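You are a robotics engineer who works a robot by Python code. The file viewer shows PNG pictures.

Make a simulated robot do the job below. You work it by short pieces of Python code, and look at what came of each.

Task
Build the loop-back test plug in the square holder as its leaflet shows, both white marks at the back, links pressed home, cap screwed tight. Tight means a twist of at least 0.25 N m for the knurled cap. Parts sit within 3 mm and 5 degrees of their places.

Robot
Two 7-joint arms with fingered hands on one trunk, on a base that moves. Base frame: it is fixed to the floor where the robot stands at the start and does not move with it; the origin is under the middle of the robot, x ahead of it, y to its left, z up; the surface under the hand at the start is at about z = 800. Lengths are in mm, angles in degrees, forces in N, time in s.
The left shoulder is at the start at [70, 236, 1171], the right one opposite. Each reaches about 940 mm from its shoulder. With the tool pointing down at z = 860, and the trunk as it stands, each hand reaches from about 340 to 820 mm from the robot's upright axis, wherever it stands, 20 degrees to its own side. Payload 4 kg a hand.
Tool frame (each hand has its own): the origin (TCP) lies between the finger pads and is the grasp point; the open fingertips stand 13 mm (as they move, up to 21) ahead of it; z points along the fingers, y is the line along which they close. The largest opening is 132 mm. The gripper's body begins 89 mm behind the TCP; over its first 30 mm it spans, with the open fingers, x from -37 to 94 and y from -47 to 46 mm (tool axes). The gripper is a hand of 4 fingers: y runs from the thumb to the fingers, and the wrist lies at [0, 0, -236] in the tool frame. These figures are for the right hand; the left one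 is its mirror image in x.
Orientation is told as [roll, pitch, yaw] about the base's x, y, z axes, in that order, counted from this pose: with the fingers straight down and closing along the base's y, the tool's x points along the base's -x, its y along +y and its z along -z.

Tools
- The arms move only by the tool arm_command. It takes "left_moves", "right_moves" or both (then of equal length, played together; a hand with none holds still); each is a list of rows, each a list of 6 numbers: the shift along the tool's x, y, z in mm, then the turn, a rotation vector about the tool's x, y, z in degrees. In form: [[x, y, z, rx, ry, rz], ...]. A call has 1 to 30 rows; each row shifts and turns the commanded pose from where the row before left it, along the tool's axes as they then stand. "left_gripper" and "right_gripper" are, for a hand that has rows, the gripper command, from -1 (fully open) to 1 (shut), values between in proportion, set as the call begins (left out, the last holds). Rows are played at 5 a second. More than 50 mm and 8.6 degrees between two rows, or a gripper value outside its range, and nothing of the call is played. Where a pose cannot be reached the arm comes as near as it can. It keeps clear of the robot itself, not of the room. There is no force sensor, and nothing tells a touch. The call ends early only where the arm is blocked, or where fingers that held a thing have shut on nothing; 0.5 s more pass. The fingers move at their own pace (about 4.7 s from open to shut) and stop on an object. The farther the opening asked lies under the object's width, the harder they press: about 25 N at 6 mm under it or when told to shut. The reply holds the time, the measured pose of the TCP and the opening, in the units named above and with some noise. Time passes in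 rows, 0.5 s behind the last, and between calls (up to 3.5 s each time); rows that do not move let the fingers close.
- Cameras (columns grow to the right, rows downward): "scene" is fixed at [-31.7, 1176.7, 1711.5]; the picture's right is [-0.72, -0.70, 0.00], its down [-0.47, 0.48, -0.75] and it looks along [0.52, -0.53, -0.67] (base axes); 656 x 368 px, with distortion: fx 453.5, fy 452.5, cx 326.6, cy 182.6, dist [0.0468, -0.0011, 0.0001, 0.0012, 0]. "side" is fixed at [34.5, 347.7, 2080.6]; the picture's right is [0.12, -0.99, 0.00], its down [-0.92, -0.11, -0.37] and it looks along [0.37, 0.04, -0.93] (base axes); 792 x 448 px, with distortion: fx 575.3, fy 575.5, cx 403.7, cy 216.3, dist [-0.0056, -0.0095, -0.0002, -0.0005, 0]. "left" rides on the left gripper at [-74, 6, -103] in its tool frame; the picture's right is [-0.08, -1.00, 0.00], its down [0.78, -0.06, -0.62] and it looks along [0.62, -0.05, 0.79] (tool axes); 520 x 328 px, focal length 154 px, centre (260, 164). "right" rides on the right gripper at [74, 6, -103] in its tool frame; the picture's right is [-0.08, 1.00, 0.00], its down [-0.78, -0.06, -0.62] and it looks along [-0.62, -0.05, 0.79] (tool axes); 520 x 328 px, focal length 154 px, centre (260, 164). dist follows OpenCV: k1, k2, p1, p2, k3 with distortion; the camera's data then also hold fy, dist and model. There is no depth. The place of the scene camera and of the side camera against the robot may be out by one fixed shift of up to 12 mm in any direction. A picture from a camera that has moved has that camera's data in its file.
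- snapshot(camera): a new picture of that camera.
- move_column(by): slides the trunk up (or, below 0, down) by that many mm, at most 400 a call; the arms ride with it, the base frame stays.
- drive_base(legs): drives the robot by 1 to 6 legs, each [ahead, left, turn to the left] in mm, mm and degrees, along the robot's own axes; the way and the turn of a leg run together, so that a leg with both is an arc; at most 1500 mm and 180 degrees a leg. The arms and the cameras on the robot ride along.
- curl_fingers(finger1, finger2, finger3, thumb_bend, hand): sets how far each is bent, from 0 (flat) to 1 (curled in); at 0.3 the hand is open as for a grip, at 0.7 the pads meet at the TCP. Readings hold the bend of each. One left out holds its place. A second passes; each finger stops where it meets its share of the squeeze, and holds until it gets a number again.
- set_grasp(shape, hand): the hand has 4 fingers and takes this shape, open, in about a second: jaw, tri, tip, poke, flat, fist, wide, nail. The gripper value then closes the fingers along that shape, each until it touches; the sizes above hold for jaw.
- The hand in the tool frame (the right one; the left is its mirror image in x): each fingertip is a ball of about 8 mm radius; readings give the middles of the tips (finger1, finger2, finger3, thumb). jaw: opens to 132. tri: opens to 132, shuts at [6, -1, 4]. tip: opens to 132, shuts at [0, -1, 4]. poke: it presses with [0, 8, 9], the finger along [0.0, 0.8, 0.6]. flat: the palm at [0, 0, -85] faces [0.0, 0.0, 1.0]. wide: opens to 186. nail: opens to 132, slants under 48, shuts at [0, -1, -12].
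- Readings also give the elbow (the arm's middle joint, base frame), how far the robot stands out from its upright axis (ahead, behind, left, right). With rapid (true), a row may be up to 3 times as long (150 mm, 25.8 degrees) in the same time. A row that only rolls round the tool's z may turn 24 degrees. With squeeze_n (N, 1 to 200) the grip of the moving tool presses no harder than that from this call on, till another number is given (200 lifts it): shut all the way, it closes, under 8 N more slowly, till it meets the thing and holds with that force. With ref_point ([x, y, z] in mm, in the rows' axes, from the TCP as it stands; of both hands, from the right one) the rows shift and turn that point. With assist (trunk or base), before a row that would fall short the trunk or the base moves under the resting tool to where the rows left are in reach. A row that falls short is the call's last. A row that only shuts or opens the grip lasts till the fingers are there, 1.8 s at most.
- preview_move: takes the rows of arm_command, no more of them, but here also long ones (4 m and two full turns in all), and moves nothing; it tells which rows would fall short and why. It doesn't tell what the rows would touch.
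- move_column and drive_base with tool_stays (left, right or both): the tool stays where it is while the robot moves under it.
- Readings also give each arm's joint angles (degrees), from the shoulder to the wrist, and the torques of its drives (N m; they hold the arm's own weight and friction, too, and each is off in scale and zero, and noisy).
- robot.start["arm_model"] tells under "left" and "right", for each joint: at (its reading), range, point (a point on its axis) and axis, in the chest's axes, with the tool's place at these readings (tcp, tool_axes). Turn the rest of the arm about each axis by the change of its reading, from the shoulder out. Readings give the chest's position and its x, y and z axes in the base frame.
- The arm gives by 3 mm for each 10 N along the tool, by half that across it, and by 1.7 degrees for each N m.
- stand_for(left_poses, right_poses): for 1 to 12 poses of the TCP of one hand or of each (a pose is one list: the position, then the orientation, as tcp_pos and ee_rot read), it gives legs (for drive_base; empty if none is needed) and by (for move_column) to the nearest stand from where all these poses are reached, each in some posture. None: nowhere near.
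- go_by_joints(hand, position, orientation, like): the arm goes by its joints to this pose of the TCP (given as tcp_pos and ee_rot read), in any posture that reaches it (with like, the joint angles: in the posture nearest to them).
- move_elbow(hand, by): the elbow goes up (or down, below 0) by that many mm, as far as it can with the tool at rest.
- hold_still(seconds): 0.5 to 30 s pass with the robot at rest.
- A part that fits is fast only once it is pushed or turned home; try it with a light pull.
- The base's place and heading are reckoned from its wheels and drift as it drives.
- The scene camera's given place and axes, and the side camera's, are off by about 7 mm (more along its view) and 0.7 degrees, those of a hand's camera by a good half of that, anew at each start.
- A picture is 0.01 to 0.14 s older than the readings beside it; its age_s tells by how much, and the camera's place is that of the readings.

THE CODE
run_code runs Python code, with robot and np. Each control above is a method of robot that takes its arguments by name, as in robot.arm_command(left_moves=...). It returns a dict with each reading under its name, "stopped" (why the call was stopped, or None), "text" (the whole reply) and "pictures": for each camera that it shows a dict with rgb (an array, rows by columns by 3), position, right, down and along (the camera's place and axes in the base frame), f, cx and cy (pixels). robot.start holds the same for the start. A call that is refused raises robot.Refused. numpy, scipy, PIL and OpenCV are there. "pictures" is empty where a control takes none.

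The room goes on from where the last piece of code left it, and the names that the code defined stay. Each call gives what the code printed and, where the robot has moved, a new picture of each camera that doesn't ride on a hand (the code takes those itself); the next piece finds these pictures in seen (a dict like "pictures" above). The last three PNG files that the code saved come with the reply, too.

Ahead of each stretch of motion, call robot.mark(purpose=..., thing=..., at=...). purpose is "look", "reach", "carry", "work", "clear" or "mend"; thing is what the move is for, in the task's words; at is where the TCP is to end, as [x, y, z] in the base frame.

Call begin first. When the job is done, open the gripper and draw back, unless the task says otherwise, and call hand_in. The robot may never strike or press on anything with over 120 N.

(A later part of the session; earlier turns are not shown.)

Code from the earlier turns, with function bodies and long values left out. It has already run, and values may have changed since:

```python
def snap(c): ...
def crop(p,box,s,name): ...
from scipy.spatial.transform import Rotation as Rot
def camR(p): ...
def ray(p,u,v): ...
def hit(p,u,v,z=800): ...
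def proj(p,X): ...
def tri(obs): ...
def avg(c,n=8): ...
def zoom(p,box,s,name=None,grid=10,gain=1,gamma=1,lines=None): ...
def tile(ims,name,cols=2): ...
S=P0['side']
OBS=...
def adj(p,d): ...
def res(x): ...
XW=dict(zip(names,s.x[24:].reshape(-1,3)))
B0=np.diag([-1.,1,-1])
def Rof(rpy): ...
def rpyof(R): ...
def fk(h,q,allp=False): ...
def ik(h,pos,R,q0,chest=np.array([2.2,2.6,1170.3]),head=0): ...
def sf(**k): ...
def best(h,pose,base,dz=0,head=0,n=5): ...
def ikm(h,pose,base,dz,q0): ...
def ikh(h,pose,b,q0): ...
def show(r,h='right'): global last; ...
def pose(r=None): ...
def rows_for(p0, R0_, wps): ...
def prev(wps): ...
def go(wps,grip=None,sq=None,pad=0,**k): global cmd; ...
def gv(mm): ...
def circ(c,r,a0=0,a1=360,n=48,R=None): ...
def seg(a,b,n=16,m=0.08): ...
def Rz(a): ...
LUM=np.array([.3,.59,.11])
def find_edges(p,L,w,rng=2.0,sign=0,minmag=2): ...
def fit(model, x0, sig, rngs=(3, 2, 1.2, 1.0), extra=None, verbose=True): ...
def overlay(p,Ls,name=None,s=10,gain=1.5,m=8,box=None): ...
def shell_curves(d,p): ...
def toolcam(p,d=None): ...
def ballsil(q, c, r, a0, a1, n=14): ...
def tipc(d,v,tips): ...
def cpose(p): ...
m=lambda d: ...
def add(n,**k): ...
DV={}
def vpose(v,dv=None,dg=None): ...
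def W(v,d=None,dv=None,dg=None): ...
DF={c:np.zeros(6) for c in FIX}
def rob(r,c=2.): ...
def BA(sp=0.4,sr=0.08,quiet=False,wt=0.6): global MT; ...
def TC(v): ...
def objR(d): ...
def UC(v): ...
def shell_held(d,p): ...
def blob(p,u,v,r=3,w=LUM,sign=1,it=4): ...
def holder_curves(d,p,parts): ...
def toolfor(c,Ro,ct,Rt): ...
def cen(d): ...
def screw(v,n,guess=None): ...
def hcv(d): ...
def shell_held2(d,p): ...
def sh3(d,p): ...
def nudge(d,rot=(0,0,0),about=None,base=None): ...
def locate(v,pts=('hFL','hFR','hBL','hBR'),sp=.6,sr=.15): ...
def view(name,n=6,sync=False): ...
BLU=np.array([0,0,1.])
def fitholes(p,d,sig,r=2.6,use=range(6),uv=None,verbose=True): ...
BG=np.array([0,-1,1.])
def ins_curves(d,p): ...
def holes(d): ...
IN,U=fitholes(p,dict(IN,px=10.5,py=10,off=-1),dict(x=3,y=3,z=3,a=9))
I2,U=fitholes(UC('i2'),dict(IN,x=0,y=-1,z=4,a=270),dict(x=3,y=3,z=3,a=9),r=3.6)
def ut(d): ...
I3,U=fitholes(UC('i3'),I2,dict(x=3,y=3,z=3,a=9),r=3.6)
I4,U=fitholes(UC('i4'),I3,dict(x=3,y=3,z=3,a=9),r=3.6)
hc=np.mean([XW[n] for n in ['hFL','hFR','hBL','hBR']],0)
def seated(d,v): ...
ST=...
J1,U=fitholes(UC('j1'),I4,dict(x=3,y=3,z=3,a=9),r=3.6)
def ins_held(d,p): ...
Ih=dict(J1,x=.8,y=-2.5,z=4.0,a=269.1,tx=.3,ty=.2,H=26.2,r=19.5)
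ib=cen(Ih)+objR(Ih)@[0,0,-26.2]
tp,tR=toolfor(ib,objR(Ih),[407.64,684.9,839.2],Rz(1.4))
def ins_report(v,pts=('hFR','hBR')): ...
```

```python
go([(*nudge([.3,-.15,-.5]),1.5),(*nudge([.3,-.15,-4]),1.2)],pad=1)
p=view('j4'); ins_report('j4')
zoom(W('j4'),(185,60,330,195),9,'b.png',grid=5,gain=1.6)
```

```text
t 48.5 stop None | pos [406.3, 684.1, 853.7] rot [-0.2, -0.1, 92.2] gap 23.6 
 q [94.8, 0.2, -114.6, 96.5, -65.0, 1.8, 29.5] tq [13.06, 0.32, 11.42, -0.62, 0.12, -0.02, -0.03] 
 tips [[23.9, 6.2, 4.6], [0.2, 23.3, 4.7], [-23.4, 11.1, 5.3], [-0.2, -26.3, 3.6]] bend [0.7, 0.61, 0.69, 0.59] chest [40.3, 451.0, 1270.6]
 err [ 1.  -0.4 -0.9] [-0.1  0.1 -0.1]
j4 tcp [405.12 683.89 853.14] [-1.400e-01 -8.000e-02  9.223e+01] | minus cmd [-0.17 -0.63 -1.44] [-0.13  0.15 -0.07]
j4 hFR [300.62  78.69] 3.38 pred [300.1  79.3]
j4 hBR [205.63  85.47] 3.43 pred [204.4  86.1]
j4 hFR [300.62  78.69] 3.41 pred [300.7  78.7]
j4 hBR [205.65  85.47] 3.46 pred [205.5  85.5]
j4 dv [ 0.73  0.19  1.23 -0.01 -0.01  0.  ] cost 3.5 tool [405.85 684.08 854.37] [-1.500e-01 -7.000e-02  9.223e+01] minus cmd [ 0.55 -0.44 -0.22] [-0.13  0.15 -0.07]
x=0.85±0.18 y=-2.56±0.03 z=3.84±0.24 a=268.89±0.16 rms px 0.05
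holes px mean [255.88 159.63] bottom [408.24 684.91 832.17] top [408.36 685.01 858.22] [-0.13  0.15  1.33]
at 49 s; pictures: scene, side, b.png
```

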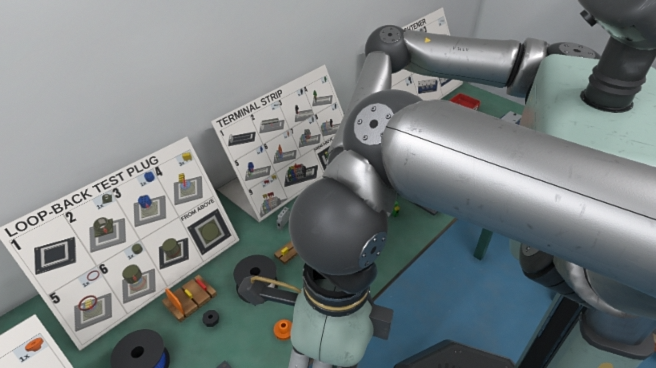

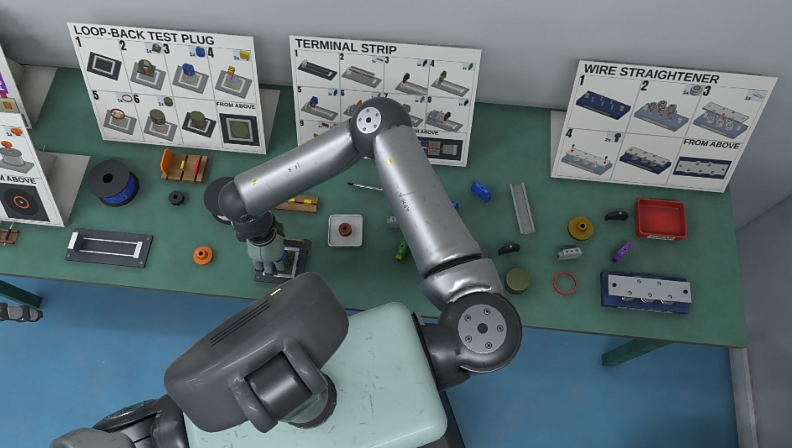

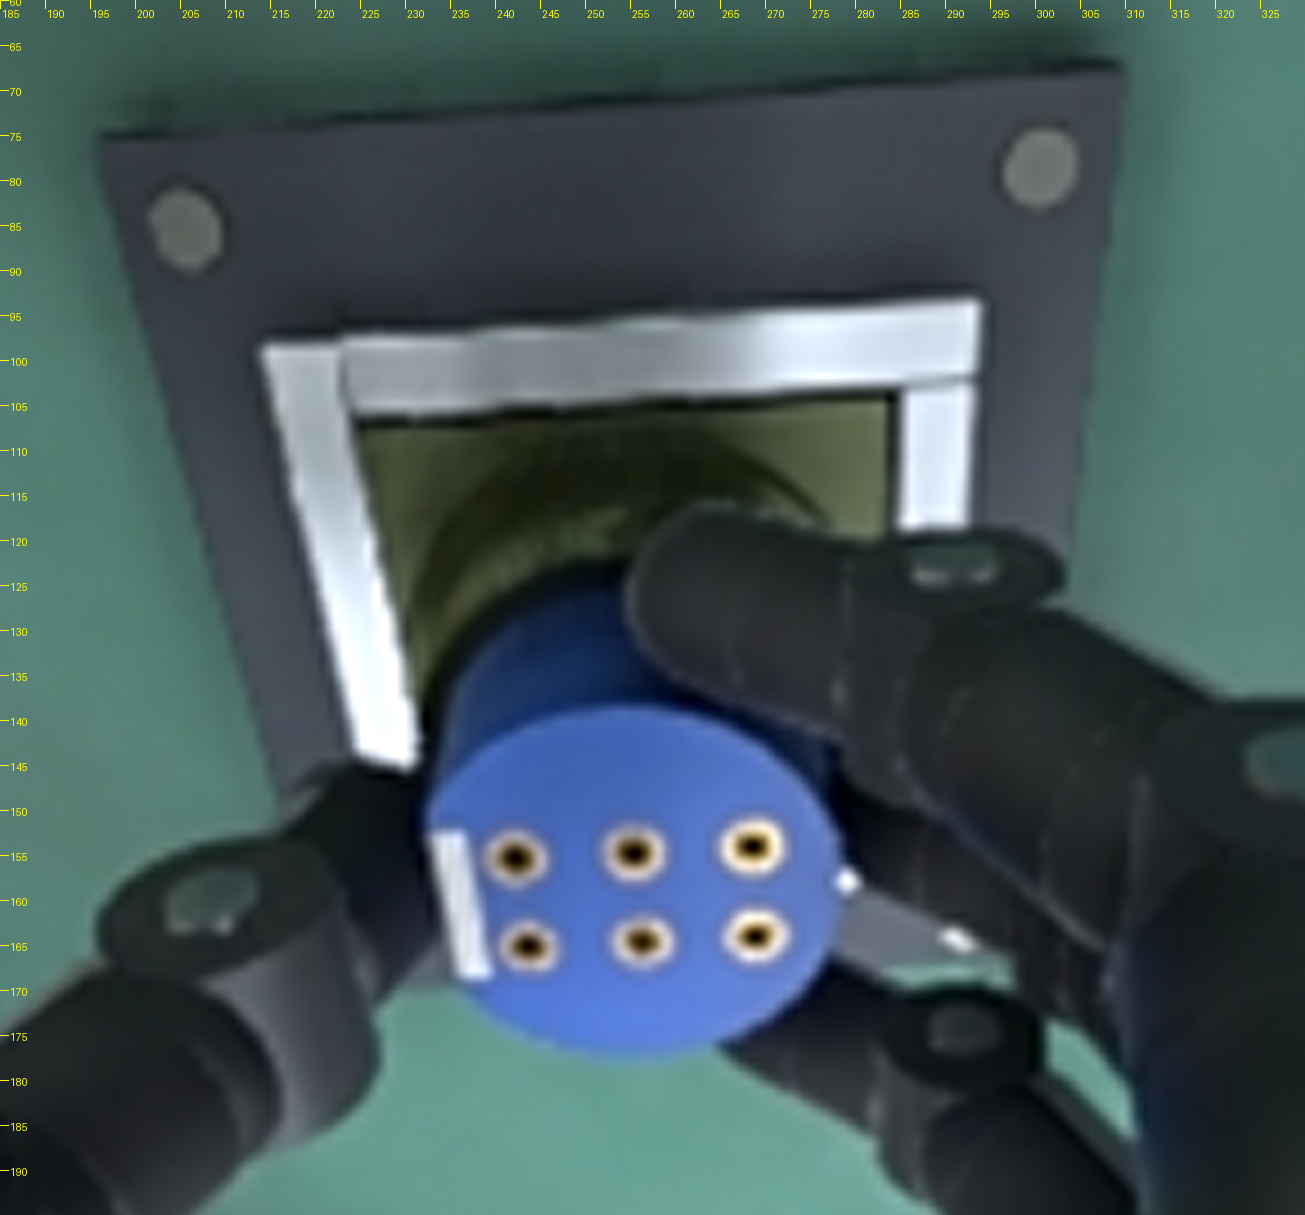

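```python
go([(*nudge([-.3,0,-4.8]),1.6)])
p=view('j5'); ins_report('j5')
robot.mark(purpose='clear',thing='blue insert',at=[405,684,850])
go([],grip=gv(58),pad=5)
p=view('j6'); locate('j6',('hFR','hBR'),sr=.05)
zoom(W('j6'),(185,60,330,195),9,'b.png',grid=5,gain=1.5)
```

```text
t 49.8 stop None | pos [405.4, 683.4, 849.1] rot [-0.1, -0.1, 92.2] gap 23.6 
 q [94.4, 0.2, -114.9, 96.3, -64.7, 1.5, 29.3] tq [11.78, 0.52, 9.81, -0.38, -0.05, -0.15, -0.14] 
 tips [[23.9, 6.2, 4.6], [0.2, 23.3, 4.7], [-22.8, 10.1, 4.7], [0.2, -28.1, 3.9]] bend [0.7, 0.61, 0.69, 0.59] chest [39.9, 450.9, 1270.6]
 err [ 0.4 -1.1 -0.7] [-0.11  0.2  -0.1 ]
j5 tcp [405.12 683.46 849.65] [-1.00e-01 -1.00e-02  9.22e+01] | minus cmd [ 0.13 -1.05 -0.13] [-0.2   0.19 -0.1 ]
j5 hFR [300.54  80.02] 3.42 pred [300.8  80.7]
j5 hBR [203.53  86.98] 3.49 pred [203.3  87.7]
j5 hFR [300.53  80.02] 3.45 pred [300.6  80. ]
j5 hBR [203.53  86.97] 3.51 pred [203.5  87. ]
j5 dv [-0.06  0.34  0.85 -0.   -0.   -0.  ] cost 1.4 tool [405.07 683.8  850.5 ] [-0.1 -0.  92.2] minus cmd [ 0.07 -0.71  0.72] [-0.2   0.19 -0.1 ]
x=0.84±0.18 y=-2.75±0.03 z=3.96±0.24 a=268.91±0.16 rms px 0.04
holes px mean [255.65 159.72] bottom [407.44 684.61 828.31] top [407.77 684.75 854.47] [-0.2  0.2  1.3]
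t 52.1 stop None | pos [406.6, 682.3, 849.5] rot [-0.2, -0.1, 92.2] gap 58.5 
 q [94.4, 0.1, -114.9, 96.3, -64.7, 1.4, 29.3] tq [12.32, 0.85, 11.4, 0.13, 0.12, 0.14, -0.05] 
 tips [[22.6, 37.0, 5.1], [0.0, 37.3, 4.6], [-23.3, 37.0, 5.5], [0.1, -39.1, 1.9]] bend [0.53, 0.52, 0.52, 0.52] chest [40.2, 451.0, 1270.6]
 err [ 1.6 -2.2 -0.3] [-0.1  0.1 -0.1]
j6 tcp [405.74 682.85 849.05] [-1.700e-01 -9.000e-02  9.221e+01] | minus cmd [ 0.75 -1.66 -0.73] [-0.12  0.13 -0.09]
j6 hFR [301.33  80.2 ] 3.39 pred [301.7  81.6]
j6 hBR [203.65  87.03] 3.5 pred [204.1  88.5]
j6 hFR [301.32  80.18] 3.42 pred [301.4  80.2]
j6 hBR [203.64  87.02] 3.51 pred [203.6  87.1]
j6 dv [-0.31  0.97  0.57  0.   -0.    0.01] cost 2.1 tool [405.43 683.82 849.63] [-1.700e-01 -9.000e-02  9.222e+01] minus cmd [ 0.43 -0.69 -0.16] [-0.12  0.13 -0.08]
at 52 s; pictures: scene, side, b.png
```

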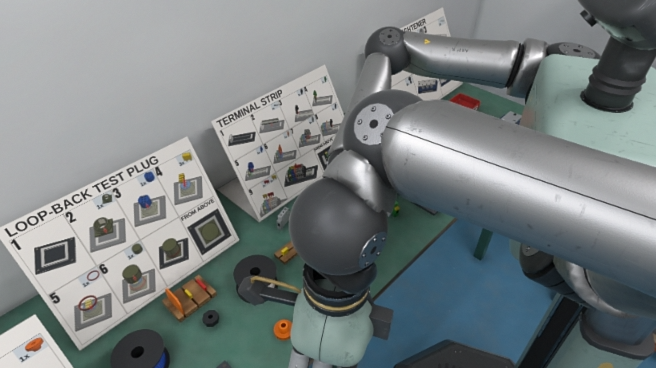

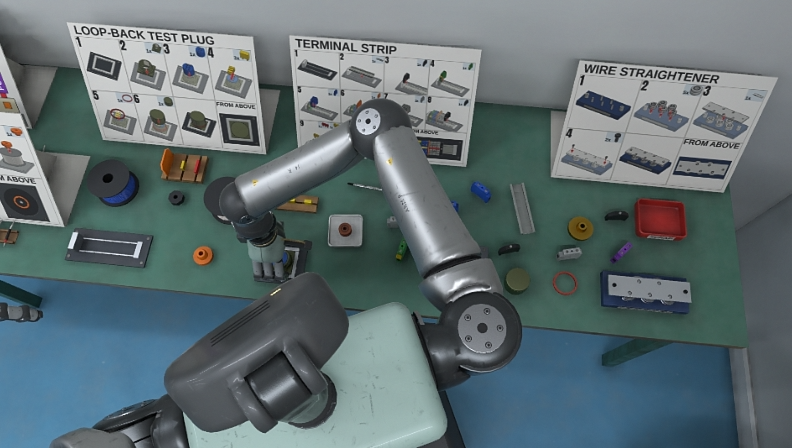

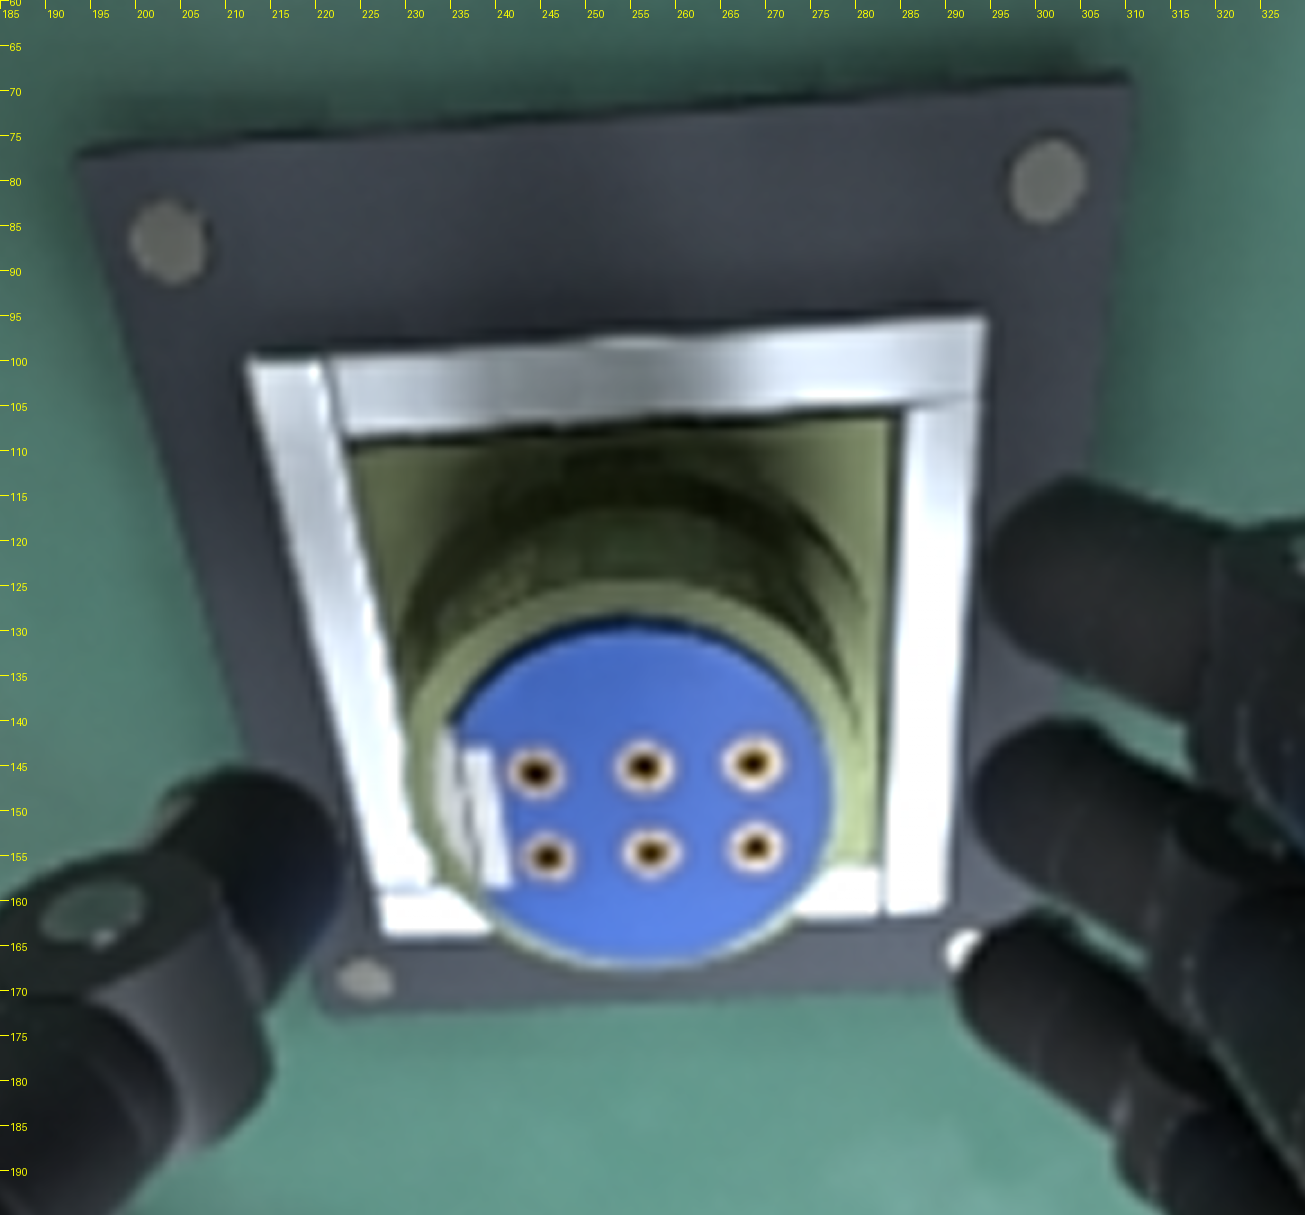

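```python
screw('j6','hBL')
BA(sp=.6,sr=.06,quiet=True)
p=W('j6')
IS,U=fitholes(p,dict(IN,x=407.6,y=684.9,z=838.5,a=1.4),dict(x=3,y=3,z=3,a=9),r=3.3)
e=fit(lambda d:[(p,circ(cen(d),d['r'],45,315,50),BLU,0)],dict(IS,r=19.4),dict(x=1,y=1,r=1))
e=fit(lambda d:sum([seated(d,v) for v in ('h5','h6')],[])+[(p,circ(cen(d),d['rm']+d['tj1'],215,330,30),LUM,0),(p,circ(cen(d),d['rm']-d['tj1'],235,305,20),[1,1,-1],0)],dict(ST,tj1=1.6),dict(x=1,y=1,z=2,rm=.5,tj1=.3,th5=.2,th6=.2),rngs=(1,.8))
print({n:XW[n].round(2) for n in ['hFL','hFR','hBL','hBR','l1','l2','l3']})
sp_=tri([(W('v0'),300,95.5),(W('h1'),471.5,69),(adj(S,DF['S']),226,196)]);print('spool',sp_, np.linalg.norm(hit(W('h1'),402.5,98,sp_[0][2])-sp_[0]))
u=UC('j1')
for n,uv,x in [('thumb knuckle',(165.5,190.5),-12),('thumb outer',(146.5,199),-12),('thumb dist',(208,161),-11),('thumb base',(143,270),-8),('f1 knuckle',(331,145),-33),('f1 outer',(350,147),-33)]:
    r=ray(u,*uv); print(n,(u['position']+r*(x-u['position'][0])/r[0]).round(1))
zoom(W('j1'),(75,60,185,175),10,'a.png',grid=5,gain=1.2)
zoom(W('j6'),(0,0,520,328),3,'b.png',grid=20,gain=1.2)
```

```text
j6 hBL [225.62 168.87] 3.55 pred [225.5 168.9]
cost 87.1 dof 294 mx=0.35±0.21 my=1.14±0.20 mz=-0.10±0.40 ax=-0.11±0.06 ay=-0.63±0.07 az=0.01±0.05 r=8.09±0.18 rt=9.68±0.22 {0: array([7.11, 4.94, 0.65])}
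x=407.26±0.03 y=684.75±0.20 z=838.56±0.30 a=1.01±0.17 rms px 0.046
x=407.15±0.09 y=685.47±0.07 r=20.18±0.06
  curves: [(48, 0.13)]
x=407.72±0.04 y=684.57±0.03 z=835.97±0.05 rm=21.32±0.02 th5=1.65±0.03 th6=1.68±0.04 tj1=1.72±0.03
  curves: [(48, 0.1), (13, 0.13), (22, 0.2), (10, 0.11), (48, 0.1), (11, 0.22), (20, 0.25), (10, 0.1), (30, 0.12), (20, 0.08)]
{'hFL': array([364.43, 730.28, 807.36]), 'hFR': array([366.8 , 636.58, 807.08]), 'hBL': array([448.19, 732.27, 807.28]), 'hBR': array([450.47, 638.64, 807.16]), 'l1': array([556.44, 727.9 , 825.14]), 'l2': array([557.24, 688.28, 825.11]), 'l3': array([558.18, 648.22, 825.11])}
spool (array([535.23469447, 834.27193995, 854.7851592 ]), [array([-0.3, -0.3]), array([-2.5,  1.2]), array([-1. , -0.4])]) 50.84584360601865
thumb knuckle [-12.  -51.4  44.3]
thumb outer [-12.  -59.4  49.8]
thumb dist [-11.  -34.2  17.4]
thumb base [ -8.  -43.9  82.1]
f1 knuckle [-33.   38.   40.7]
f1 outer [-33.   45.6  43.4]
at 52 s; pictures: a.png, b.png
```

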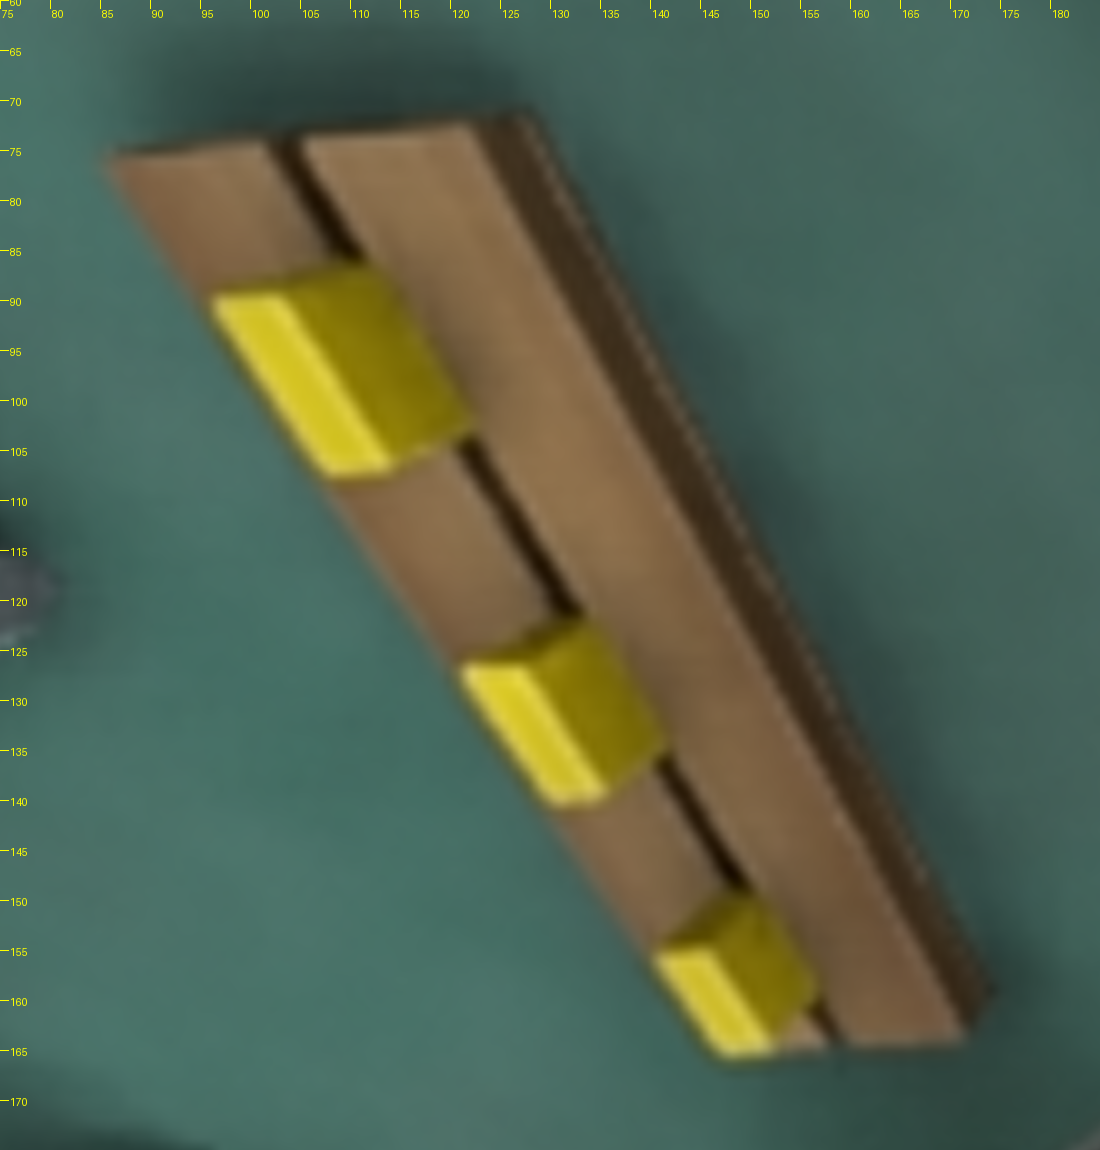

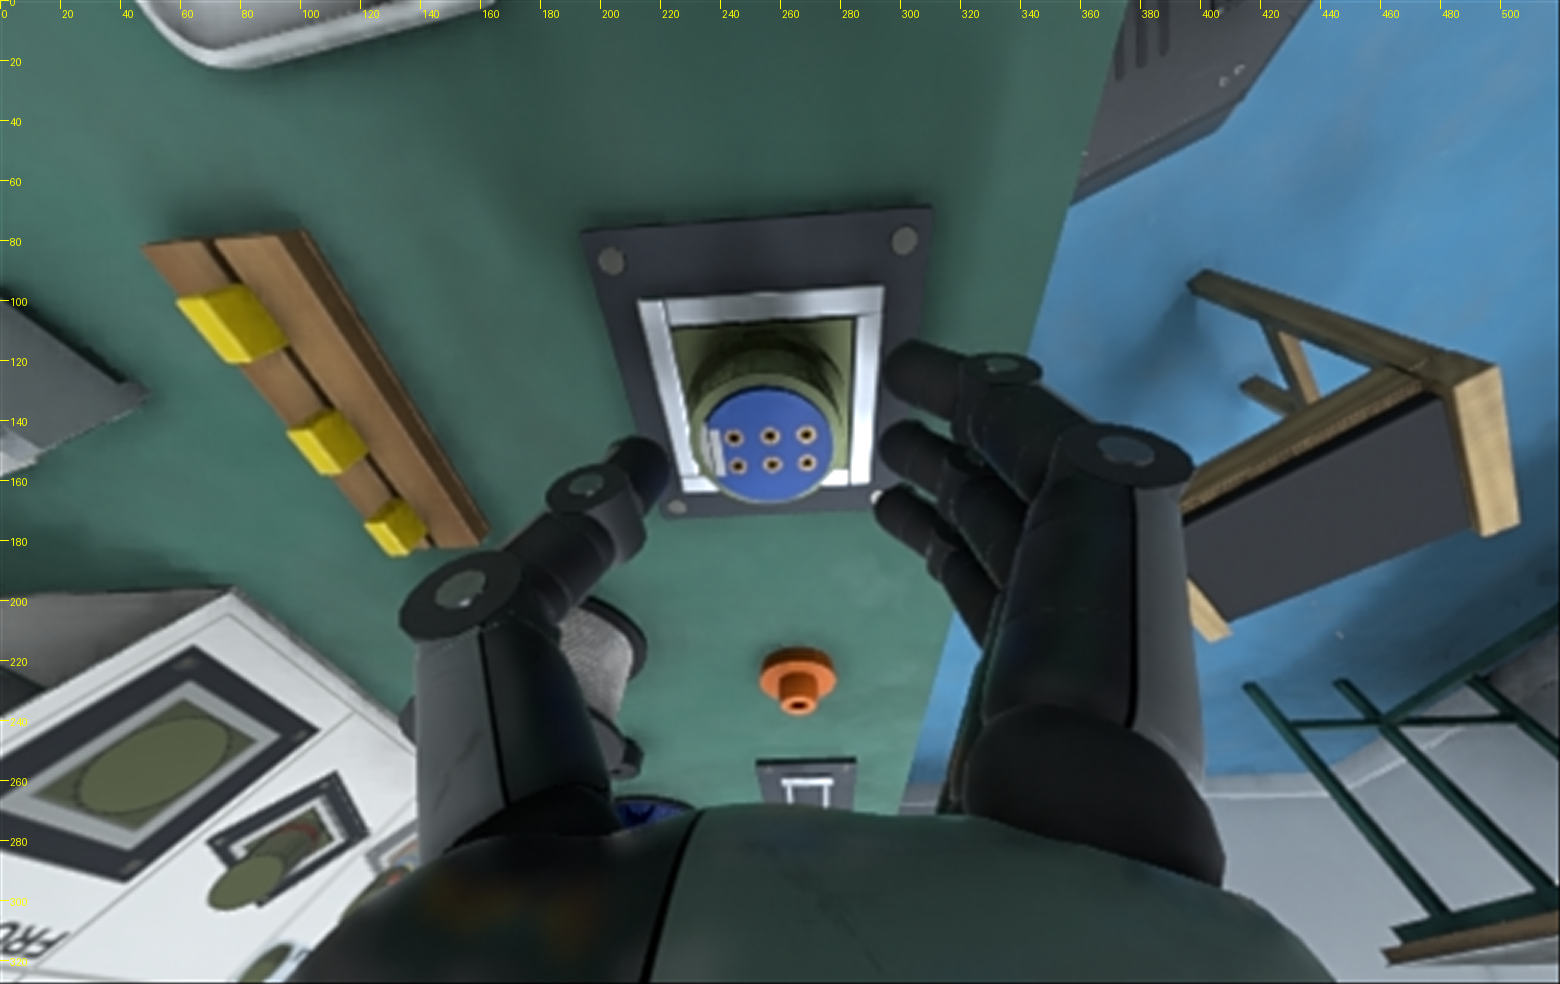

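```python
cmd=list(vpose('j6'))
wp=[([420,680,885],[0,0,105],20),([558,648.3,872],[0,0,181.4],20,6)]
prev(wp+[([558,648.3,828],[0,0,181.4],25),([556,728,828],[0,0,181.4],45)])
robot.mark(purpose='reach',thing='first link',at=[558,648,826])
show(robot.set_grasp(shape='tip',hand='right'))
go(wp,grip=gv(30),pad=3)
p=view('k1')
zoom(p,(0,0,520,328),3,'a.png',grid=20,gain=1.2)
zoom(p,(165,95,305,185),9,'b.png',grid=5,gain=1.2)
```

```text
19 rows: every row is in reach
right fingertips at the last pose, as now bent (base frame): [[580.0, 692.0, 823.0], [557.0, 692.0, 823.0], [534.0, 691.0, 823.0], [554.0, 768.0, 825.0]]
t 53.0 stop None | pos [406.6, 682.3, 849.5] rot [-0.2, -0.1, 92.2] gap 132.0 
 q [94.4, 0.1, -114.9, 96.3, -64.7, 1.4, 29.3] tq [12.0, 0.81, 11.07, -0.36, 0.0, 0.04, -0.1] 
 tips [[23.7, 97.9, -7.4], [0.0, 73.2, 5.7], [-22.6, 99.0, -9.5], [0.3, -73.8, 4.8]] bend [0.05, 0.3, 0.05, 0.31] chest [40.2, 451.0, 1270.6]
t 56.9 stop None | pos [558.6, 648.8, 871.7] rot [0.3, -0.1, -178.3] gap 31.7 
 q [103.1, 7.4, -127.3, 85.1, -55.6, 15.7, -77.4] tq [13.39, 1.15, 9.4, -2.36, 0.13, 0.02, -0.01] 
 tips [[22.7, 99.7, -10.0], [-0.1, 23.0, 4.8], [-23.0, 103.2, -11.6], [0.3, -25.7, 3.0]] bend [0.03, 0.61, 0.01, 0.6] chest [40.2, 451.9, 1270.0]
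 err [ 0.6  0.5 -0.3] [-0.3   0.09  0.3 ]
k1 tcp [558.22 648.22 872.42] [ 3.2000e-01 -1.2000e-01 -1.7829e+02] | minus cmd [ 0.22 -0.08  0.42] [-0.33  0.11  0.31]
at 57 s; pictures: scene, side, a.png, b.png
```

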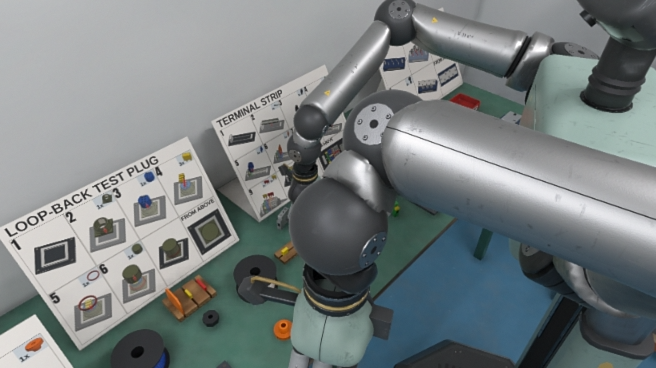

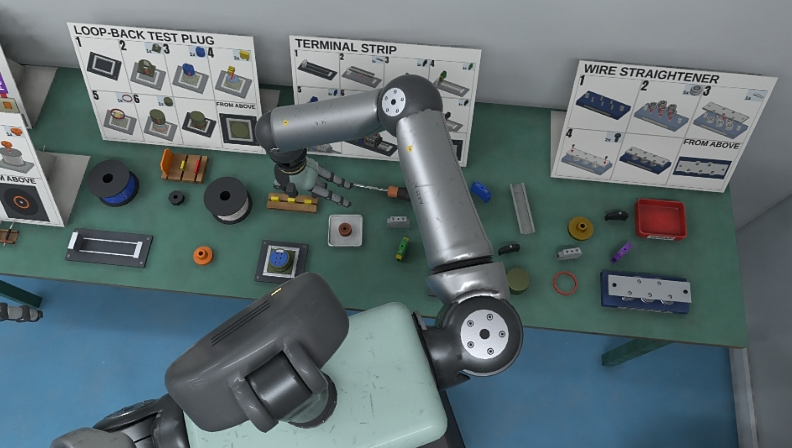

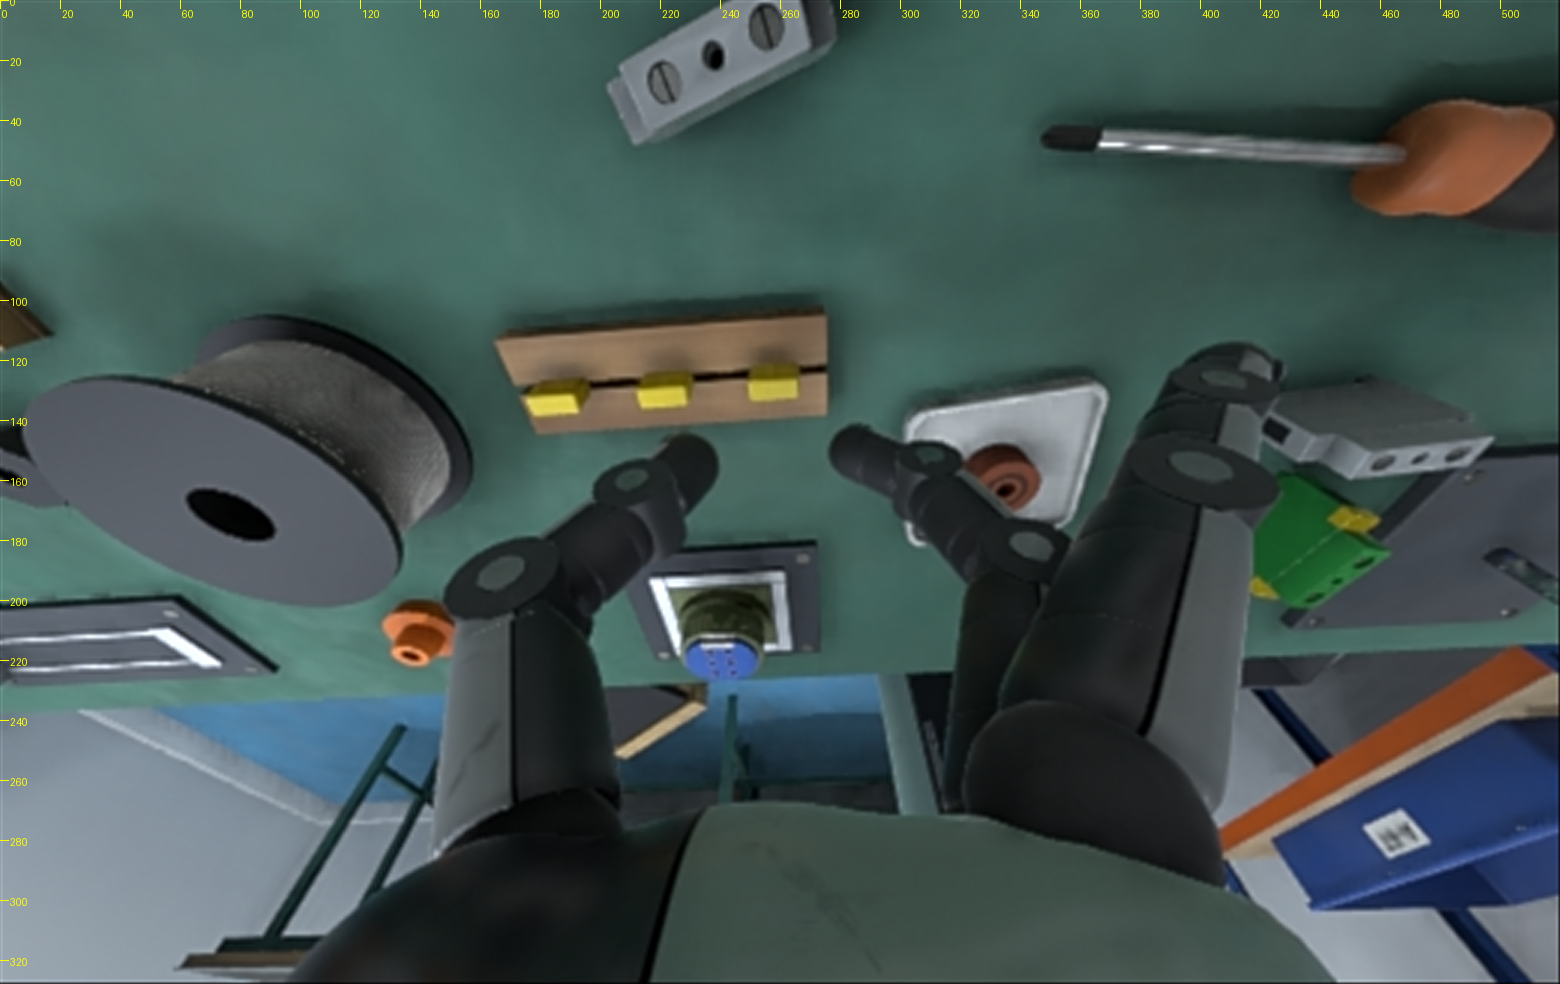

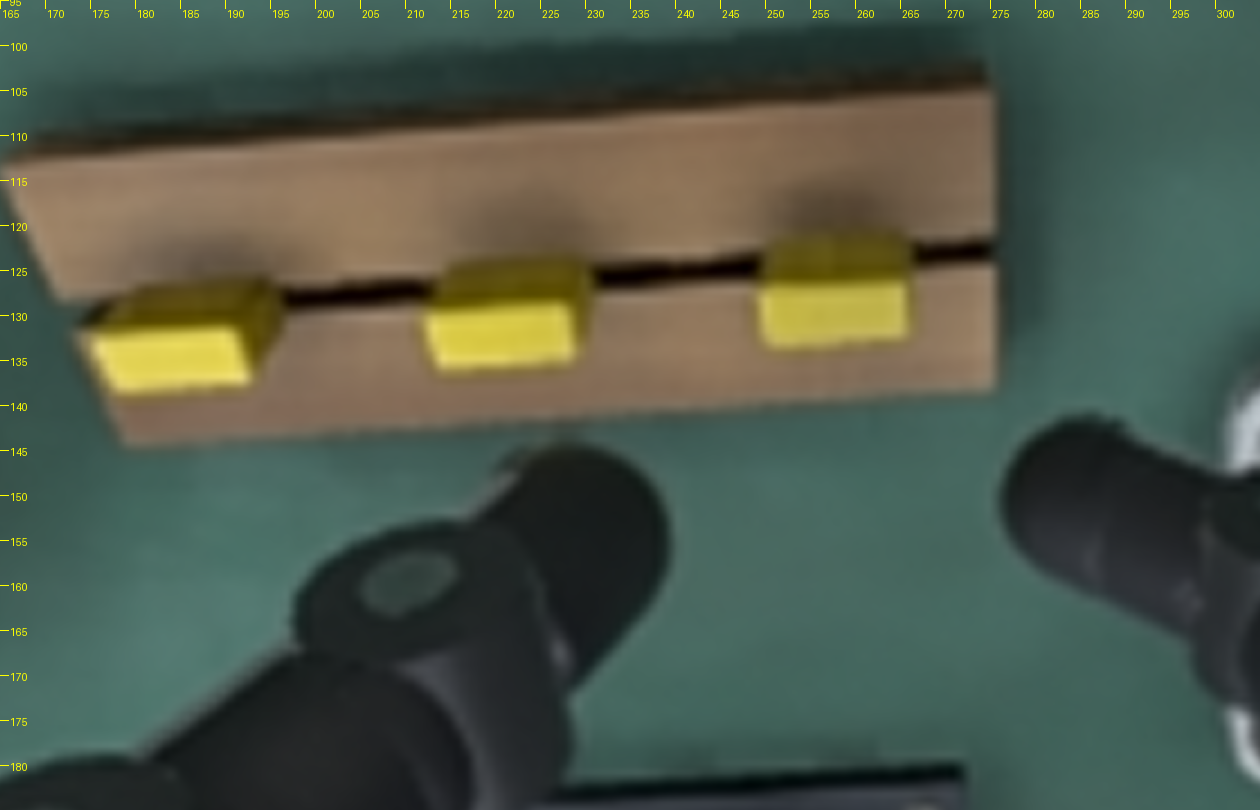

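```python
locate('k1',('hBR','hFR','hFL'),sr=.05)
p=W('k1'); add('br',k1=blob(p,*proj(p,XW['br'])[0],r=3.5,sign=-1)); print(OBS['br']['k1'],proj(p,XW['br']))
for n,uv in dict(l1=(184.1,134.9),l2=(220.7,132.3),l3=(257.6,129.8)).items(): add(n,k1=uv)
for n,uv in dict(l1=(146.6,160.4),l2=(128.3,133.4),l3=(105.2,98.6)).items(): add(n,j1=uv)
BA(sp=.6,sr=.06)
print({n:XW[n].round(2) for n in ['hFL','hFR','hBL','hBR','l1','l2','l3']})
YEL=np.array([0.2,0.8,-1.])
def link_curves(d,p,bottom=True):
    c=cen(d);R=objR(d);a=d['T']/2;b=d['L']/2;K=lambda x,y,z=0:c+R@[x,y,z]; s=np.sign((R.T@(p['position']-c))[0])
    o=[(p,seg(K(s*a,-b),K(s*a,b),10,.15),LUM,0),(p,seg(K(-s*a,-b),K(-s*a,b),10,.15),LUM,0),(p,seg(K(-a,b),K(a,b),5,.28),LUM,0),(p,seg(K(-a,-b),K(a,-b),5,.28),LUM,0)]
    if bottom: o.append((p,seg(K(s*a,-b,-d['H']),K(s*a,b,-d['H']),10,.15),YEL,0))
    return o
def rack_links(d,vs):
    return sum([link_curves(dict(d,x=d['x%d'%i],y=d['y%d'%i]),W(v)) for v in vs for i in(1,2,3)],[])
def rack_curves(d,v):
    p=W(v);c=np.array([d['rx'],d['ry'],d['rz']]);R=Rz(d['ra']);K=lambda x,y,z=0:c+R@[x,y,z];a=d['rw']/2;b=d['rl']/2;RG=[1,-1,0]
    o=[(p,seg(K(a,-b),K(a,b),20),[1,0,0],0),(p,seg(K(-a,-b),K(-a,b),20),[1,0,0],0),(p,seg(K(-a,-b),K(-3,-b),5),[1,0,0],0),(p,seg(K(3,-b),K(a,-b),5),[1,0,0],0),(p,seg(K(-a,b),K(-6,b),5),[1,0,0],0)]
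    for y0 in(-28,12): o+=[(p,seg(K(s*d['sl']/2,y0),K(s*d['sl']/2,y0+14),6),LUM,0) for s in(1,-1)]
    return o
LK=dict(z=XW['l2'][2],a=1.4,T=8,L=17.5,H=13,rx=XW['l2'][0],ry=XW['l2'][1],rz=XW['l2'][2]-14,ra=1.4,rw=39,rl=119,sl=3)
for i in(1,2,3): LK['x%d'%i],LK['y%d'%i]=XW['l%d'%i][:2]
vs=['k1','j1','j6']
LK=fit(lambda d:rack_links(d,vs)+sum([rack_curves(d,v) for v in vs],[]),LK,{k:2 for k in LK},rngs=(2,1.5,1,.8))
tile([overlay(W(v),[c[1] for c in rack_links(LK,[v])+rack_curves(LK,v)],s=6,gain=1.2) for v in vs],'a.png')
```

```text
k1 hBR [267.45 186.11] 3.46 pred [267.5 186.3]
k1 hFR [269.01 215.82] 3.26 pred [269.2 215.8]
k1 hFL [221.17 218.22] 3.28 pred [221.4 218.3]
k1 hBR [267.46 186.11] 3.46 pred [267.4 186.2]
k1 hFR [269.   215.82] 3.26 pred [269.1 215.8]
k1 hFL [220.31 217.49] 1.1 pred [221.2 218.2]
k1 dv [-1.03 -0.43 -0.23  0.03  0.02  0.08] cost 22.1 tool [557.19 647.79 872.19] [ 2.9000e-01 -1.3000e-01 -1.7821e+02] minus cmd [-0.81 -0.51  0.19] [-0.3   0.13  0.39]
(335.02, 163.42) [[335.00710439 163.37260727]]
cost 96.2 dof 314 mx=0.36±0.19 my=1.14±0.20 mz=-0.04±0.39 ax=-0.11±0.05 ay=-0.64±0.06 az=0.00±0.05 r=8.09±0.18 rt=9.70±0.21 {0: array([7.05, 4.95, 0.65])}
  v0 [-0.73 -0.66 -0.3  -0.02  0.05  0.02]
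  v1b [-0.29 -0.54 -0.57 -0.04 -0.01  0.03]
  v2 [ 0.73 -0.44 -0.08 -0.   -0.01 -0.02]
  R0 [ 0.01  0.   -1.35 -0.02  0.01  0.  ]
  h1 [ 0.13  1.45  0.38 -0.04 -0.07 -0.02]
  h2 [-0.35  0.65  0.44 -0.   -0.    0.02]
  h3 [ 0.5  -0.58  0.44 -0.01  0.01 -0.  ]
  h4 [ 0.83 -0.37 -0.28  0.01 -0.   -0.01]
  h5 [ 0.06 -0.53  0.34 -0.01 -0.   -0.02]
  h6 [-0.14 -0.01  0.01 -0.    0.   -0.01]
  i1 [-0.08 -0.05 -0.17 -0.    0.    0.  ]
  j1 [-0.84  0.14 -0.71 -0.    0.03 -0.  ]
  j2 [ 0.32  0.52  0.55  0.   -0.   -0.01]
  j3 [-0.09  0.09  0.17 -0.   -0.    0.01]
  j4 [ 0.65 -0.11  0.5  -0.   -0.01  0.  ]
  j5 [-0.09  0.02  0.25 -0.    0.   -0.  ]
  j6 [-0.32  0.61  0.2   0.01  0.   -0.  ]
  k1 [-0.31 -0.22  0.17  0.01  0.01  0.04]
   big C hFR [ 0.3 -0.7]
   big C pBL [0.1 0.6]
   big v0 stop [-0.2  0.8]
   big k1 hFL [0.8 0.5]
{'hFL': array([364.5 , 730.32, 807.23]), 'hFR': array([366.84, 636.6 , 807.11]), 'hBL': array([448.23, 732.29, 807.28]), 'hBR': array([450.47, 638.66, 807.18]), 'l1': array([556.23, 728.1 , 825.68]), 'l2': array([557.34, 687.9 , 825.65]), 'l3': array([558.14, 648.13, 825.57])}
z=825.79±0.04 a=1.33±0.35 T=7.98±0.06 L=17.50±0.07 H=12.78±0.06 rx=557.19±0.04 ry=688.22±0.09 rz=811.12±0.04 ra=1.24±0.06 rw=40.25±0.08 rl=120.02±0.17 sl=3.29±0.09 x1=556.37±0.05 y1=728.29±0.09 x2=557.18±0.05 y2=688.12±0.08 x3=557.95±0.05 y3=648.18±0.05
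  curves: [(10, 0.2), (10, 0.15), (5, 0.09), (5, 0.29), (10, 0.35), (10, 0.1), (10, 0.26), (5, 0.2), (5, 0.11), (10, 0.2), (10, 0.15), (10, 0.4), (5, 0.1), (5, 0.3), (10, 0.25), (10, 0.1), (10, 0.1), (5, 0.2), (5, 0.1), (10, 0.1), (10, 0.1), (10, 0.1), (5, 0.1), (5, 0.41), (10, 0.1), (10, 0.1), (10, 0.1), (5, 0.1), (5, 0.0), (10, 0.0), (10, 0.1), (10, 0.3), (5, 0.1), (5, 0.3), (10, 0.05), (10, 0.1), (10, 0.2), (5, 0.01), (5, 0.39), (10, 0.1), (10, 0.1), (10, 0.1), (5, 0.0), (5, 0.2), (10, 0.2), (20, 0.12), (20, 0.23), (5, 0.39), (5, 0.38), (3, 0.29), (6, 0.2), (6, 0.15), (6, 0.2), (6, 0.17), (12, 0.1), (20, 0.12), (5, 0.11), (5, 0.23), (5, 0.11), (6, 0.1), (6, 0.0), (6, 0.01), (6, 0.14), (10, 0.22), (20, 0.1), (5, 0.11), (4, 0.28), (5, 0.21), (6, 0.01), (6, 0.1), (6, 0.09), (6, 0.18)]
at 57 s; pictures: a.png
```

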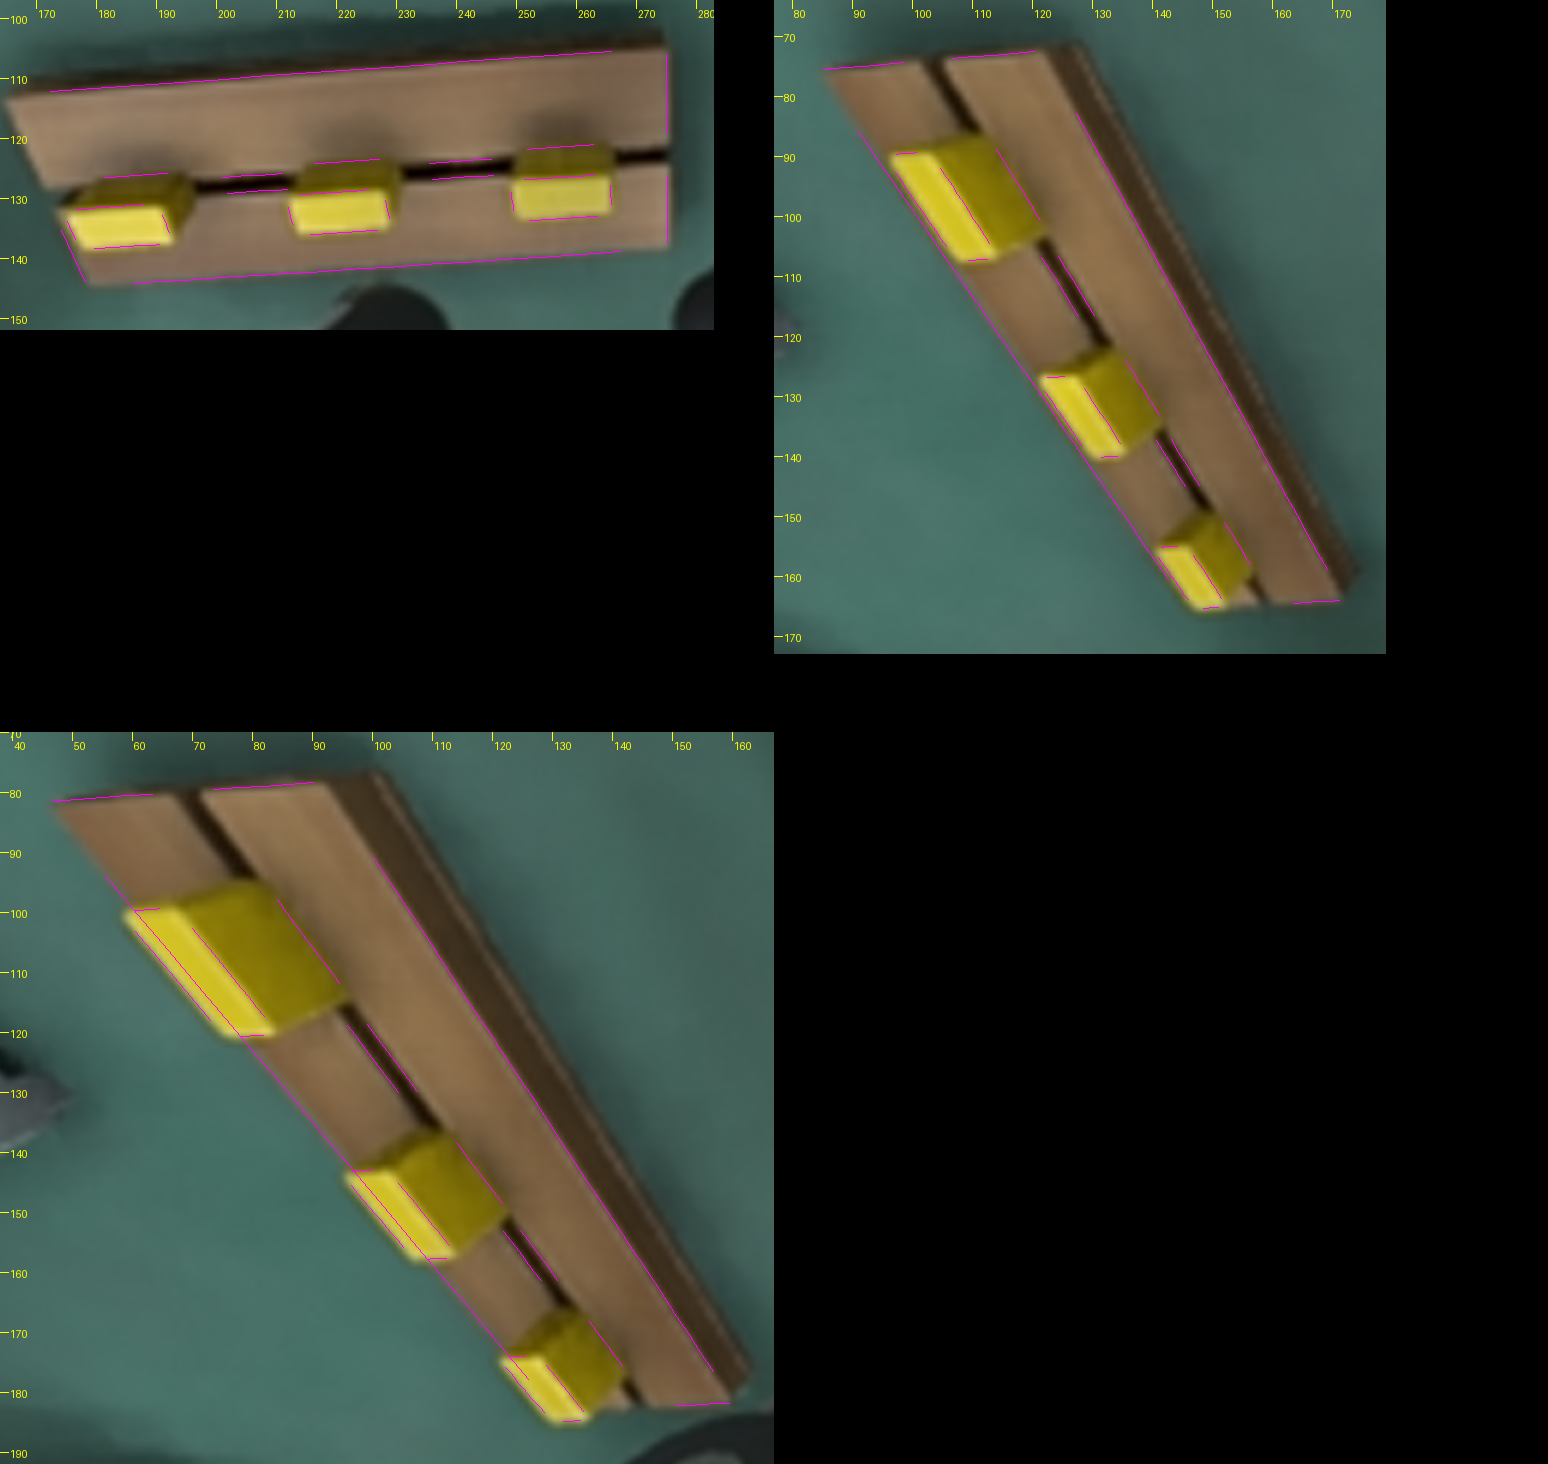

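```python
del OBS['hFL']['k1']
cmd=list(vpose('k1'))
go([([558,647.7,845],[0,0,181.3],14),([558,647.7,825.2],[0,0,181.3],7)],pad=1)
p=view('k2')
LD=dict(T=8,L=17.5,H=12.8)
def locate_rack(v,links=(1,2,3),sp=.6,sr=.05):
    def mdl(d):
        DV[v]=np.array([d[k] for k in 'abcdef']); p=W(v)
        o=sum([link_curves(dict(LK,x=LK['x%d'%i],y=LK['y%d'%i]),p,False) for i in links],[])
        rc=rack_curves(LK,v); return o+[rc[0],rc[3]]
    d=fit(mdl,dict.fromkeys('abcdef',0.),dict(zip('abcdef',[sp]*3+[sr]*3)),rngs=(2.5,1.5,1,.8)); Ls=[c[1] for c in mdl(d)]
    t,R=vpose(v); print(v,'tool',t.round(2),rpyof(R).round(2),'minus cmd',(t-cmd[0]).round(2)); return Ls
Ls=locate_rack('k2',(3,))
zoom(W('k2'),(180,100,320,190),9,'b.png',grid=5,gain=1.2,lines=Ls)
t,R=vpose('k2'); c=(R@B0).T@(np.array([LK['x3'],LK['y3'],LK['z']])-t);print(c)
K2=fit(lambda d:link_curves(d,UC('k2')),dict(LD,x=c[0],y=c[1],z=c[2],a=0),dict(x=1,y=1,a=3,T=1,L=1,H=1),rngs=(1.5,1,.8))
```

```text
t 58.6 stop None | pos [559.4, 649.2, 824.8] rot [-0.5, 0.0, -178.8] gap 31.7 
 q [95.8, 7.7, -125.7, 80.8, -55.6, 10.7, -80.5] tq [13.78, 0.5, 7.96, -2.06, -0.05, -0.06, -0.03] 
 tips [[23.2, 102.7, -11.9], [-0.1, 23.0, 4.8], [-23.0, 103.2, -11.6], [0.3, -25.7, 3.0]] bend [0.01, 0.61, 0.01, 0.6] chest [40.5, 451.2, 1271.2]
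 err [ 1.4  1.5 -0.4] [ 0.5   0.01 -0.1 ]
k2 tcp [558.69 649.75 825.32] [  -0.52    0.   -178.79] | minus cmd [0.69 2.05 0.12] [ 0.52  0.01 -0.09]
a=0.31±0.21 b=-0.26±0.08 c=1.20±0.39 d=0.00±0.05 e=0.01±0.05 f=0.00±0.05
  curves: [(10, 0.43), (10, 0.33), (5, 0.23), (5, 0.39), (20, 0.1), (5, 0.1)]
k2 tool [559.   649.5  826.52] [-5.3000e-01 -1.0000e-02 -1.7878e+02] minus cmd [1.   1.8  1.32]
[ 1.07339865  1.30015399 -0.71688823]
T=7.23±0.13 L=16.93±0.13 H=14.46±0.21 x=1.11±0.07 y=1.24±0.07 a=0.23±0.78
  curves: [(10, 0.05), (10, 0.11), (5, 0.01), (5, 0.01), (10, 0.1)]
at 59 s; pictures: scene, side, b.png
```

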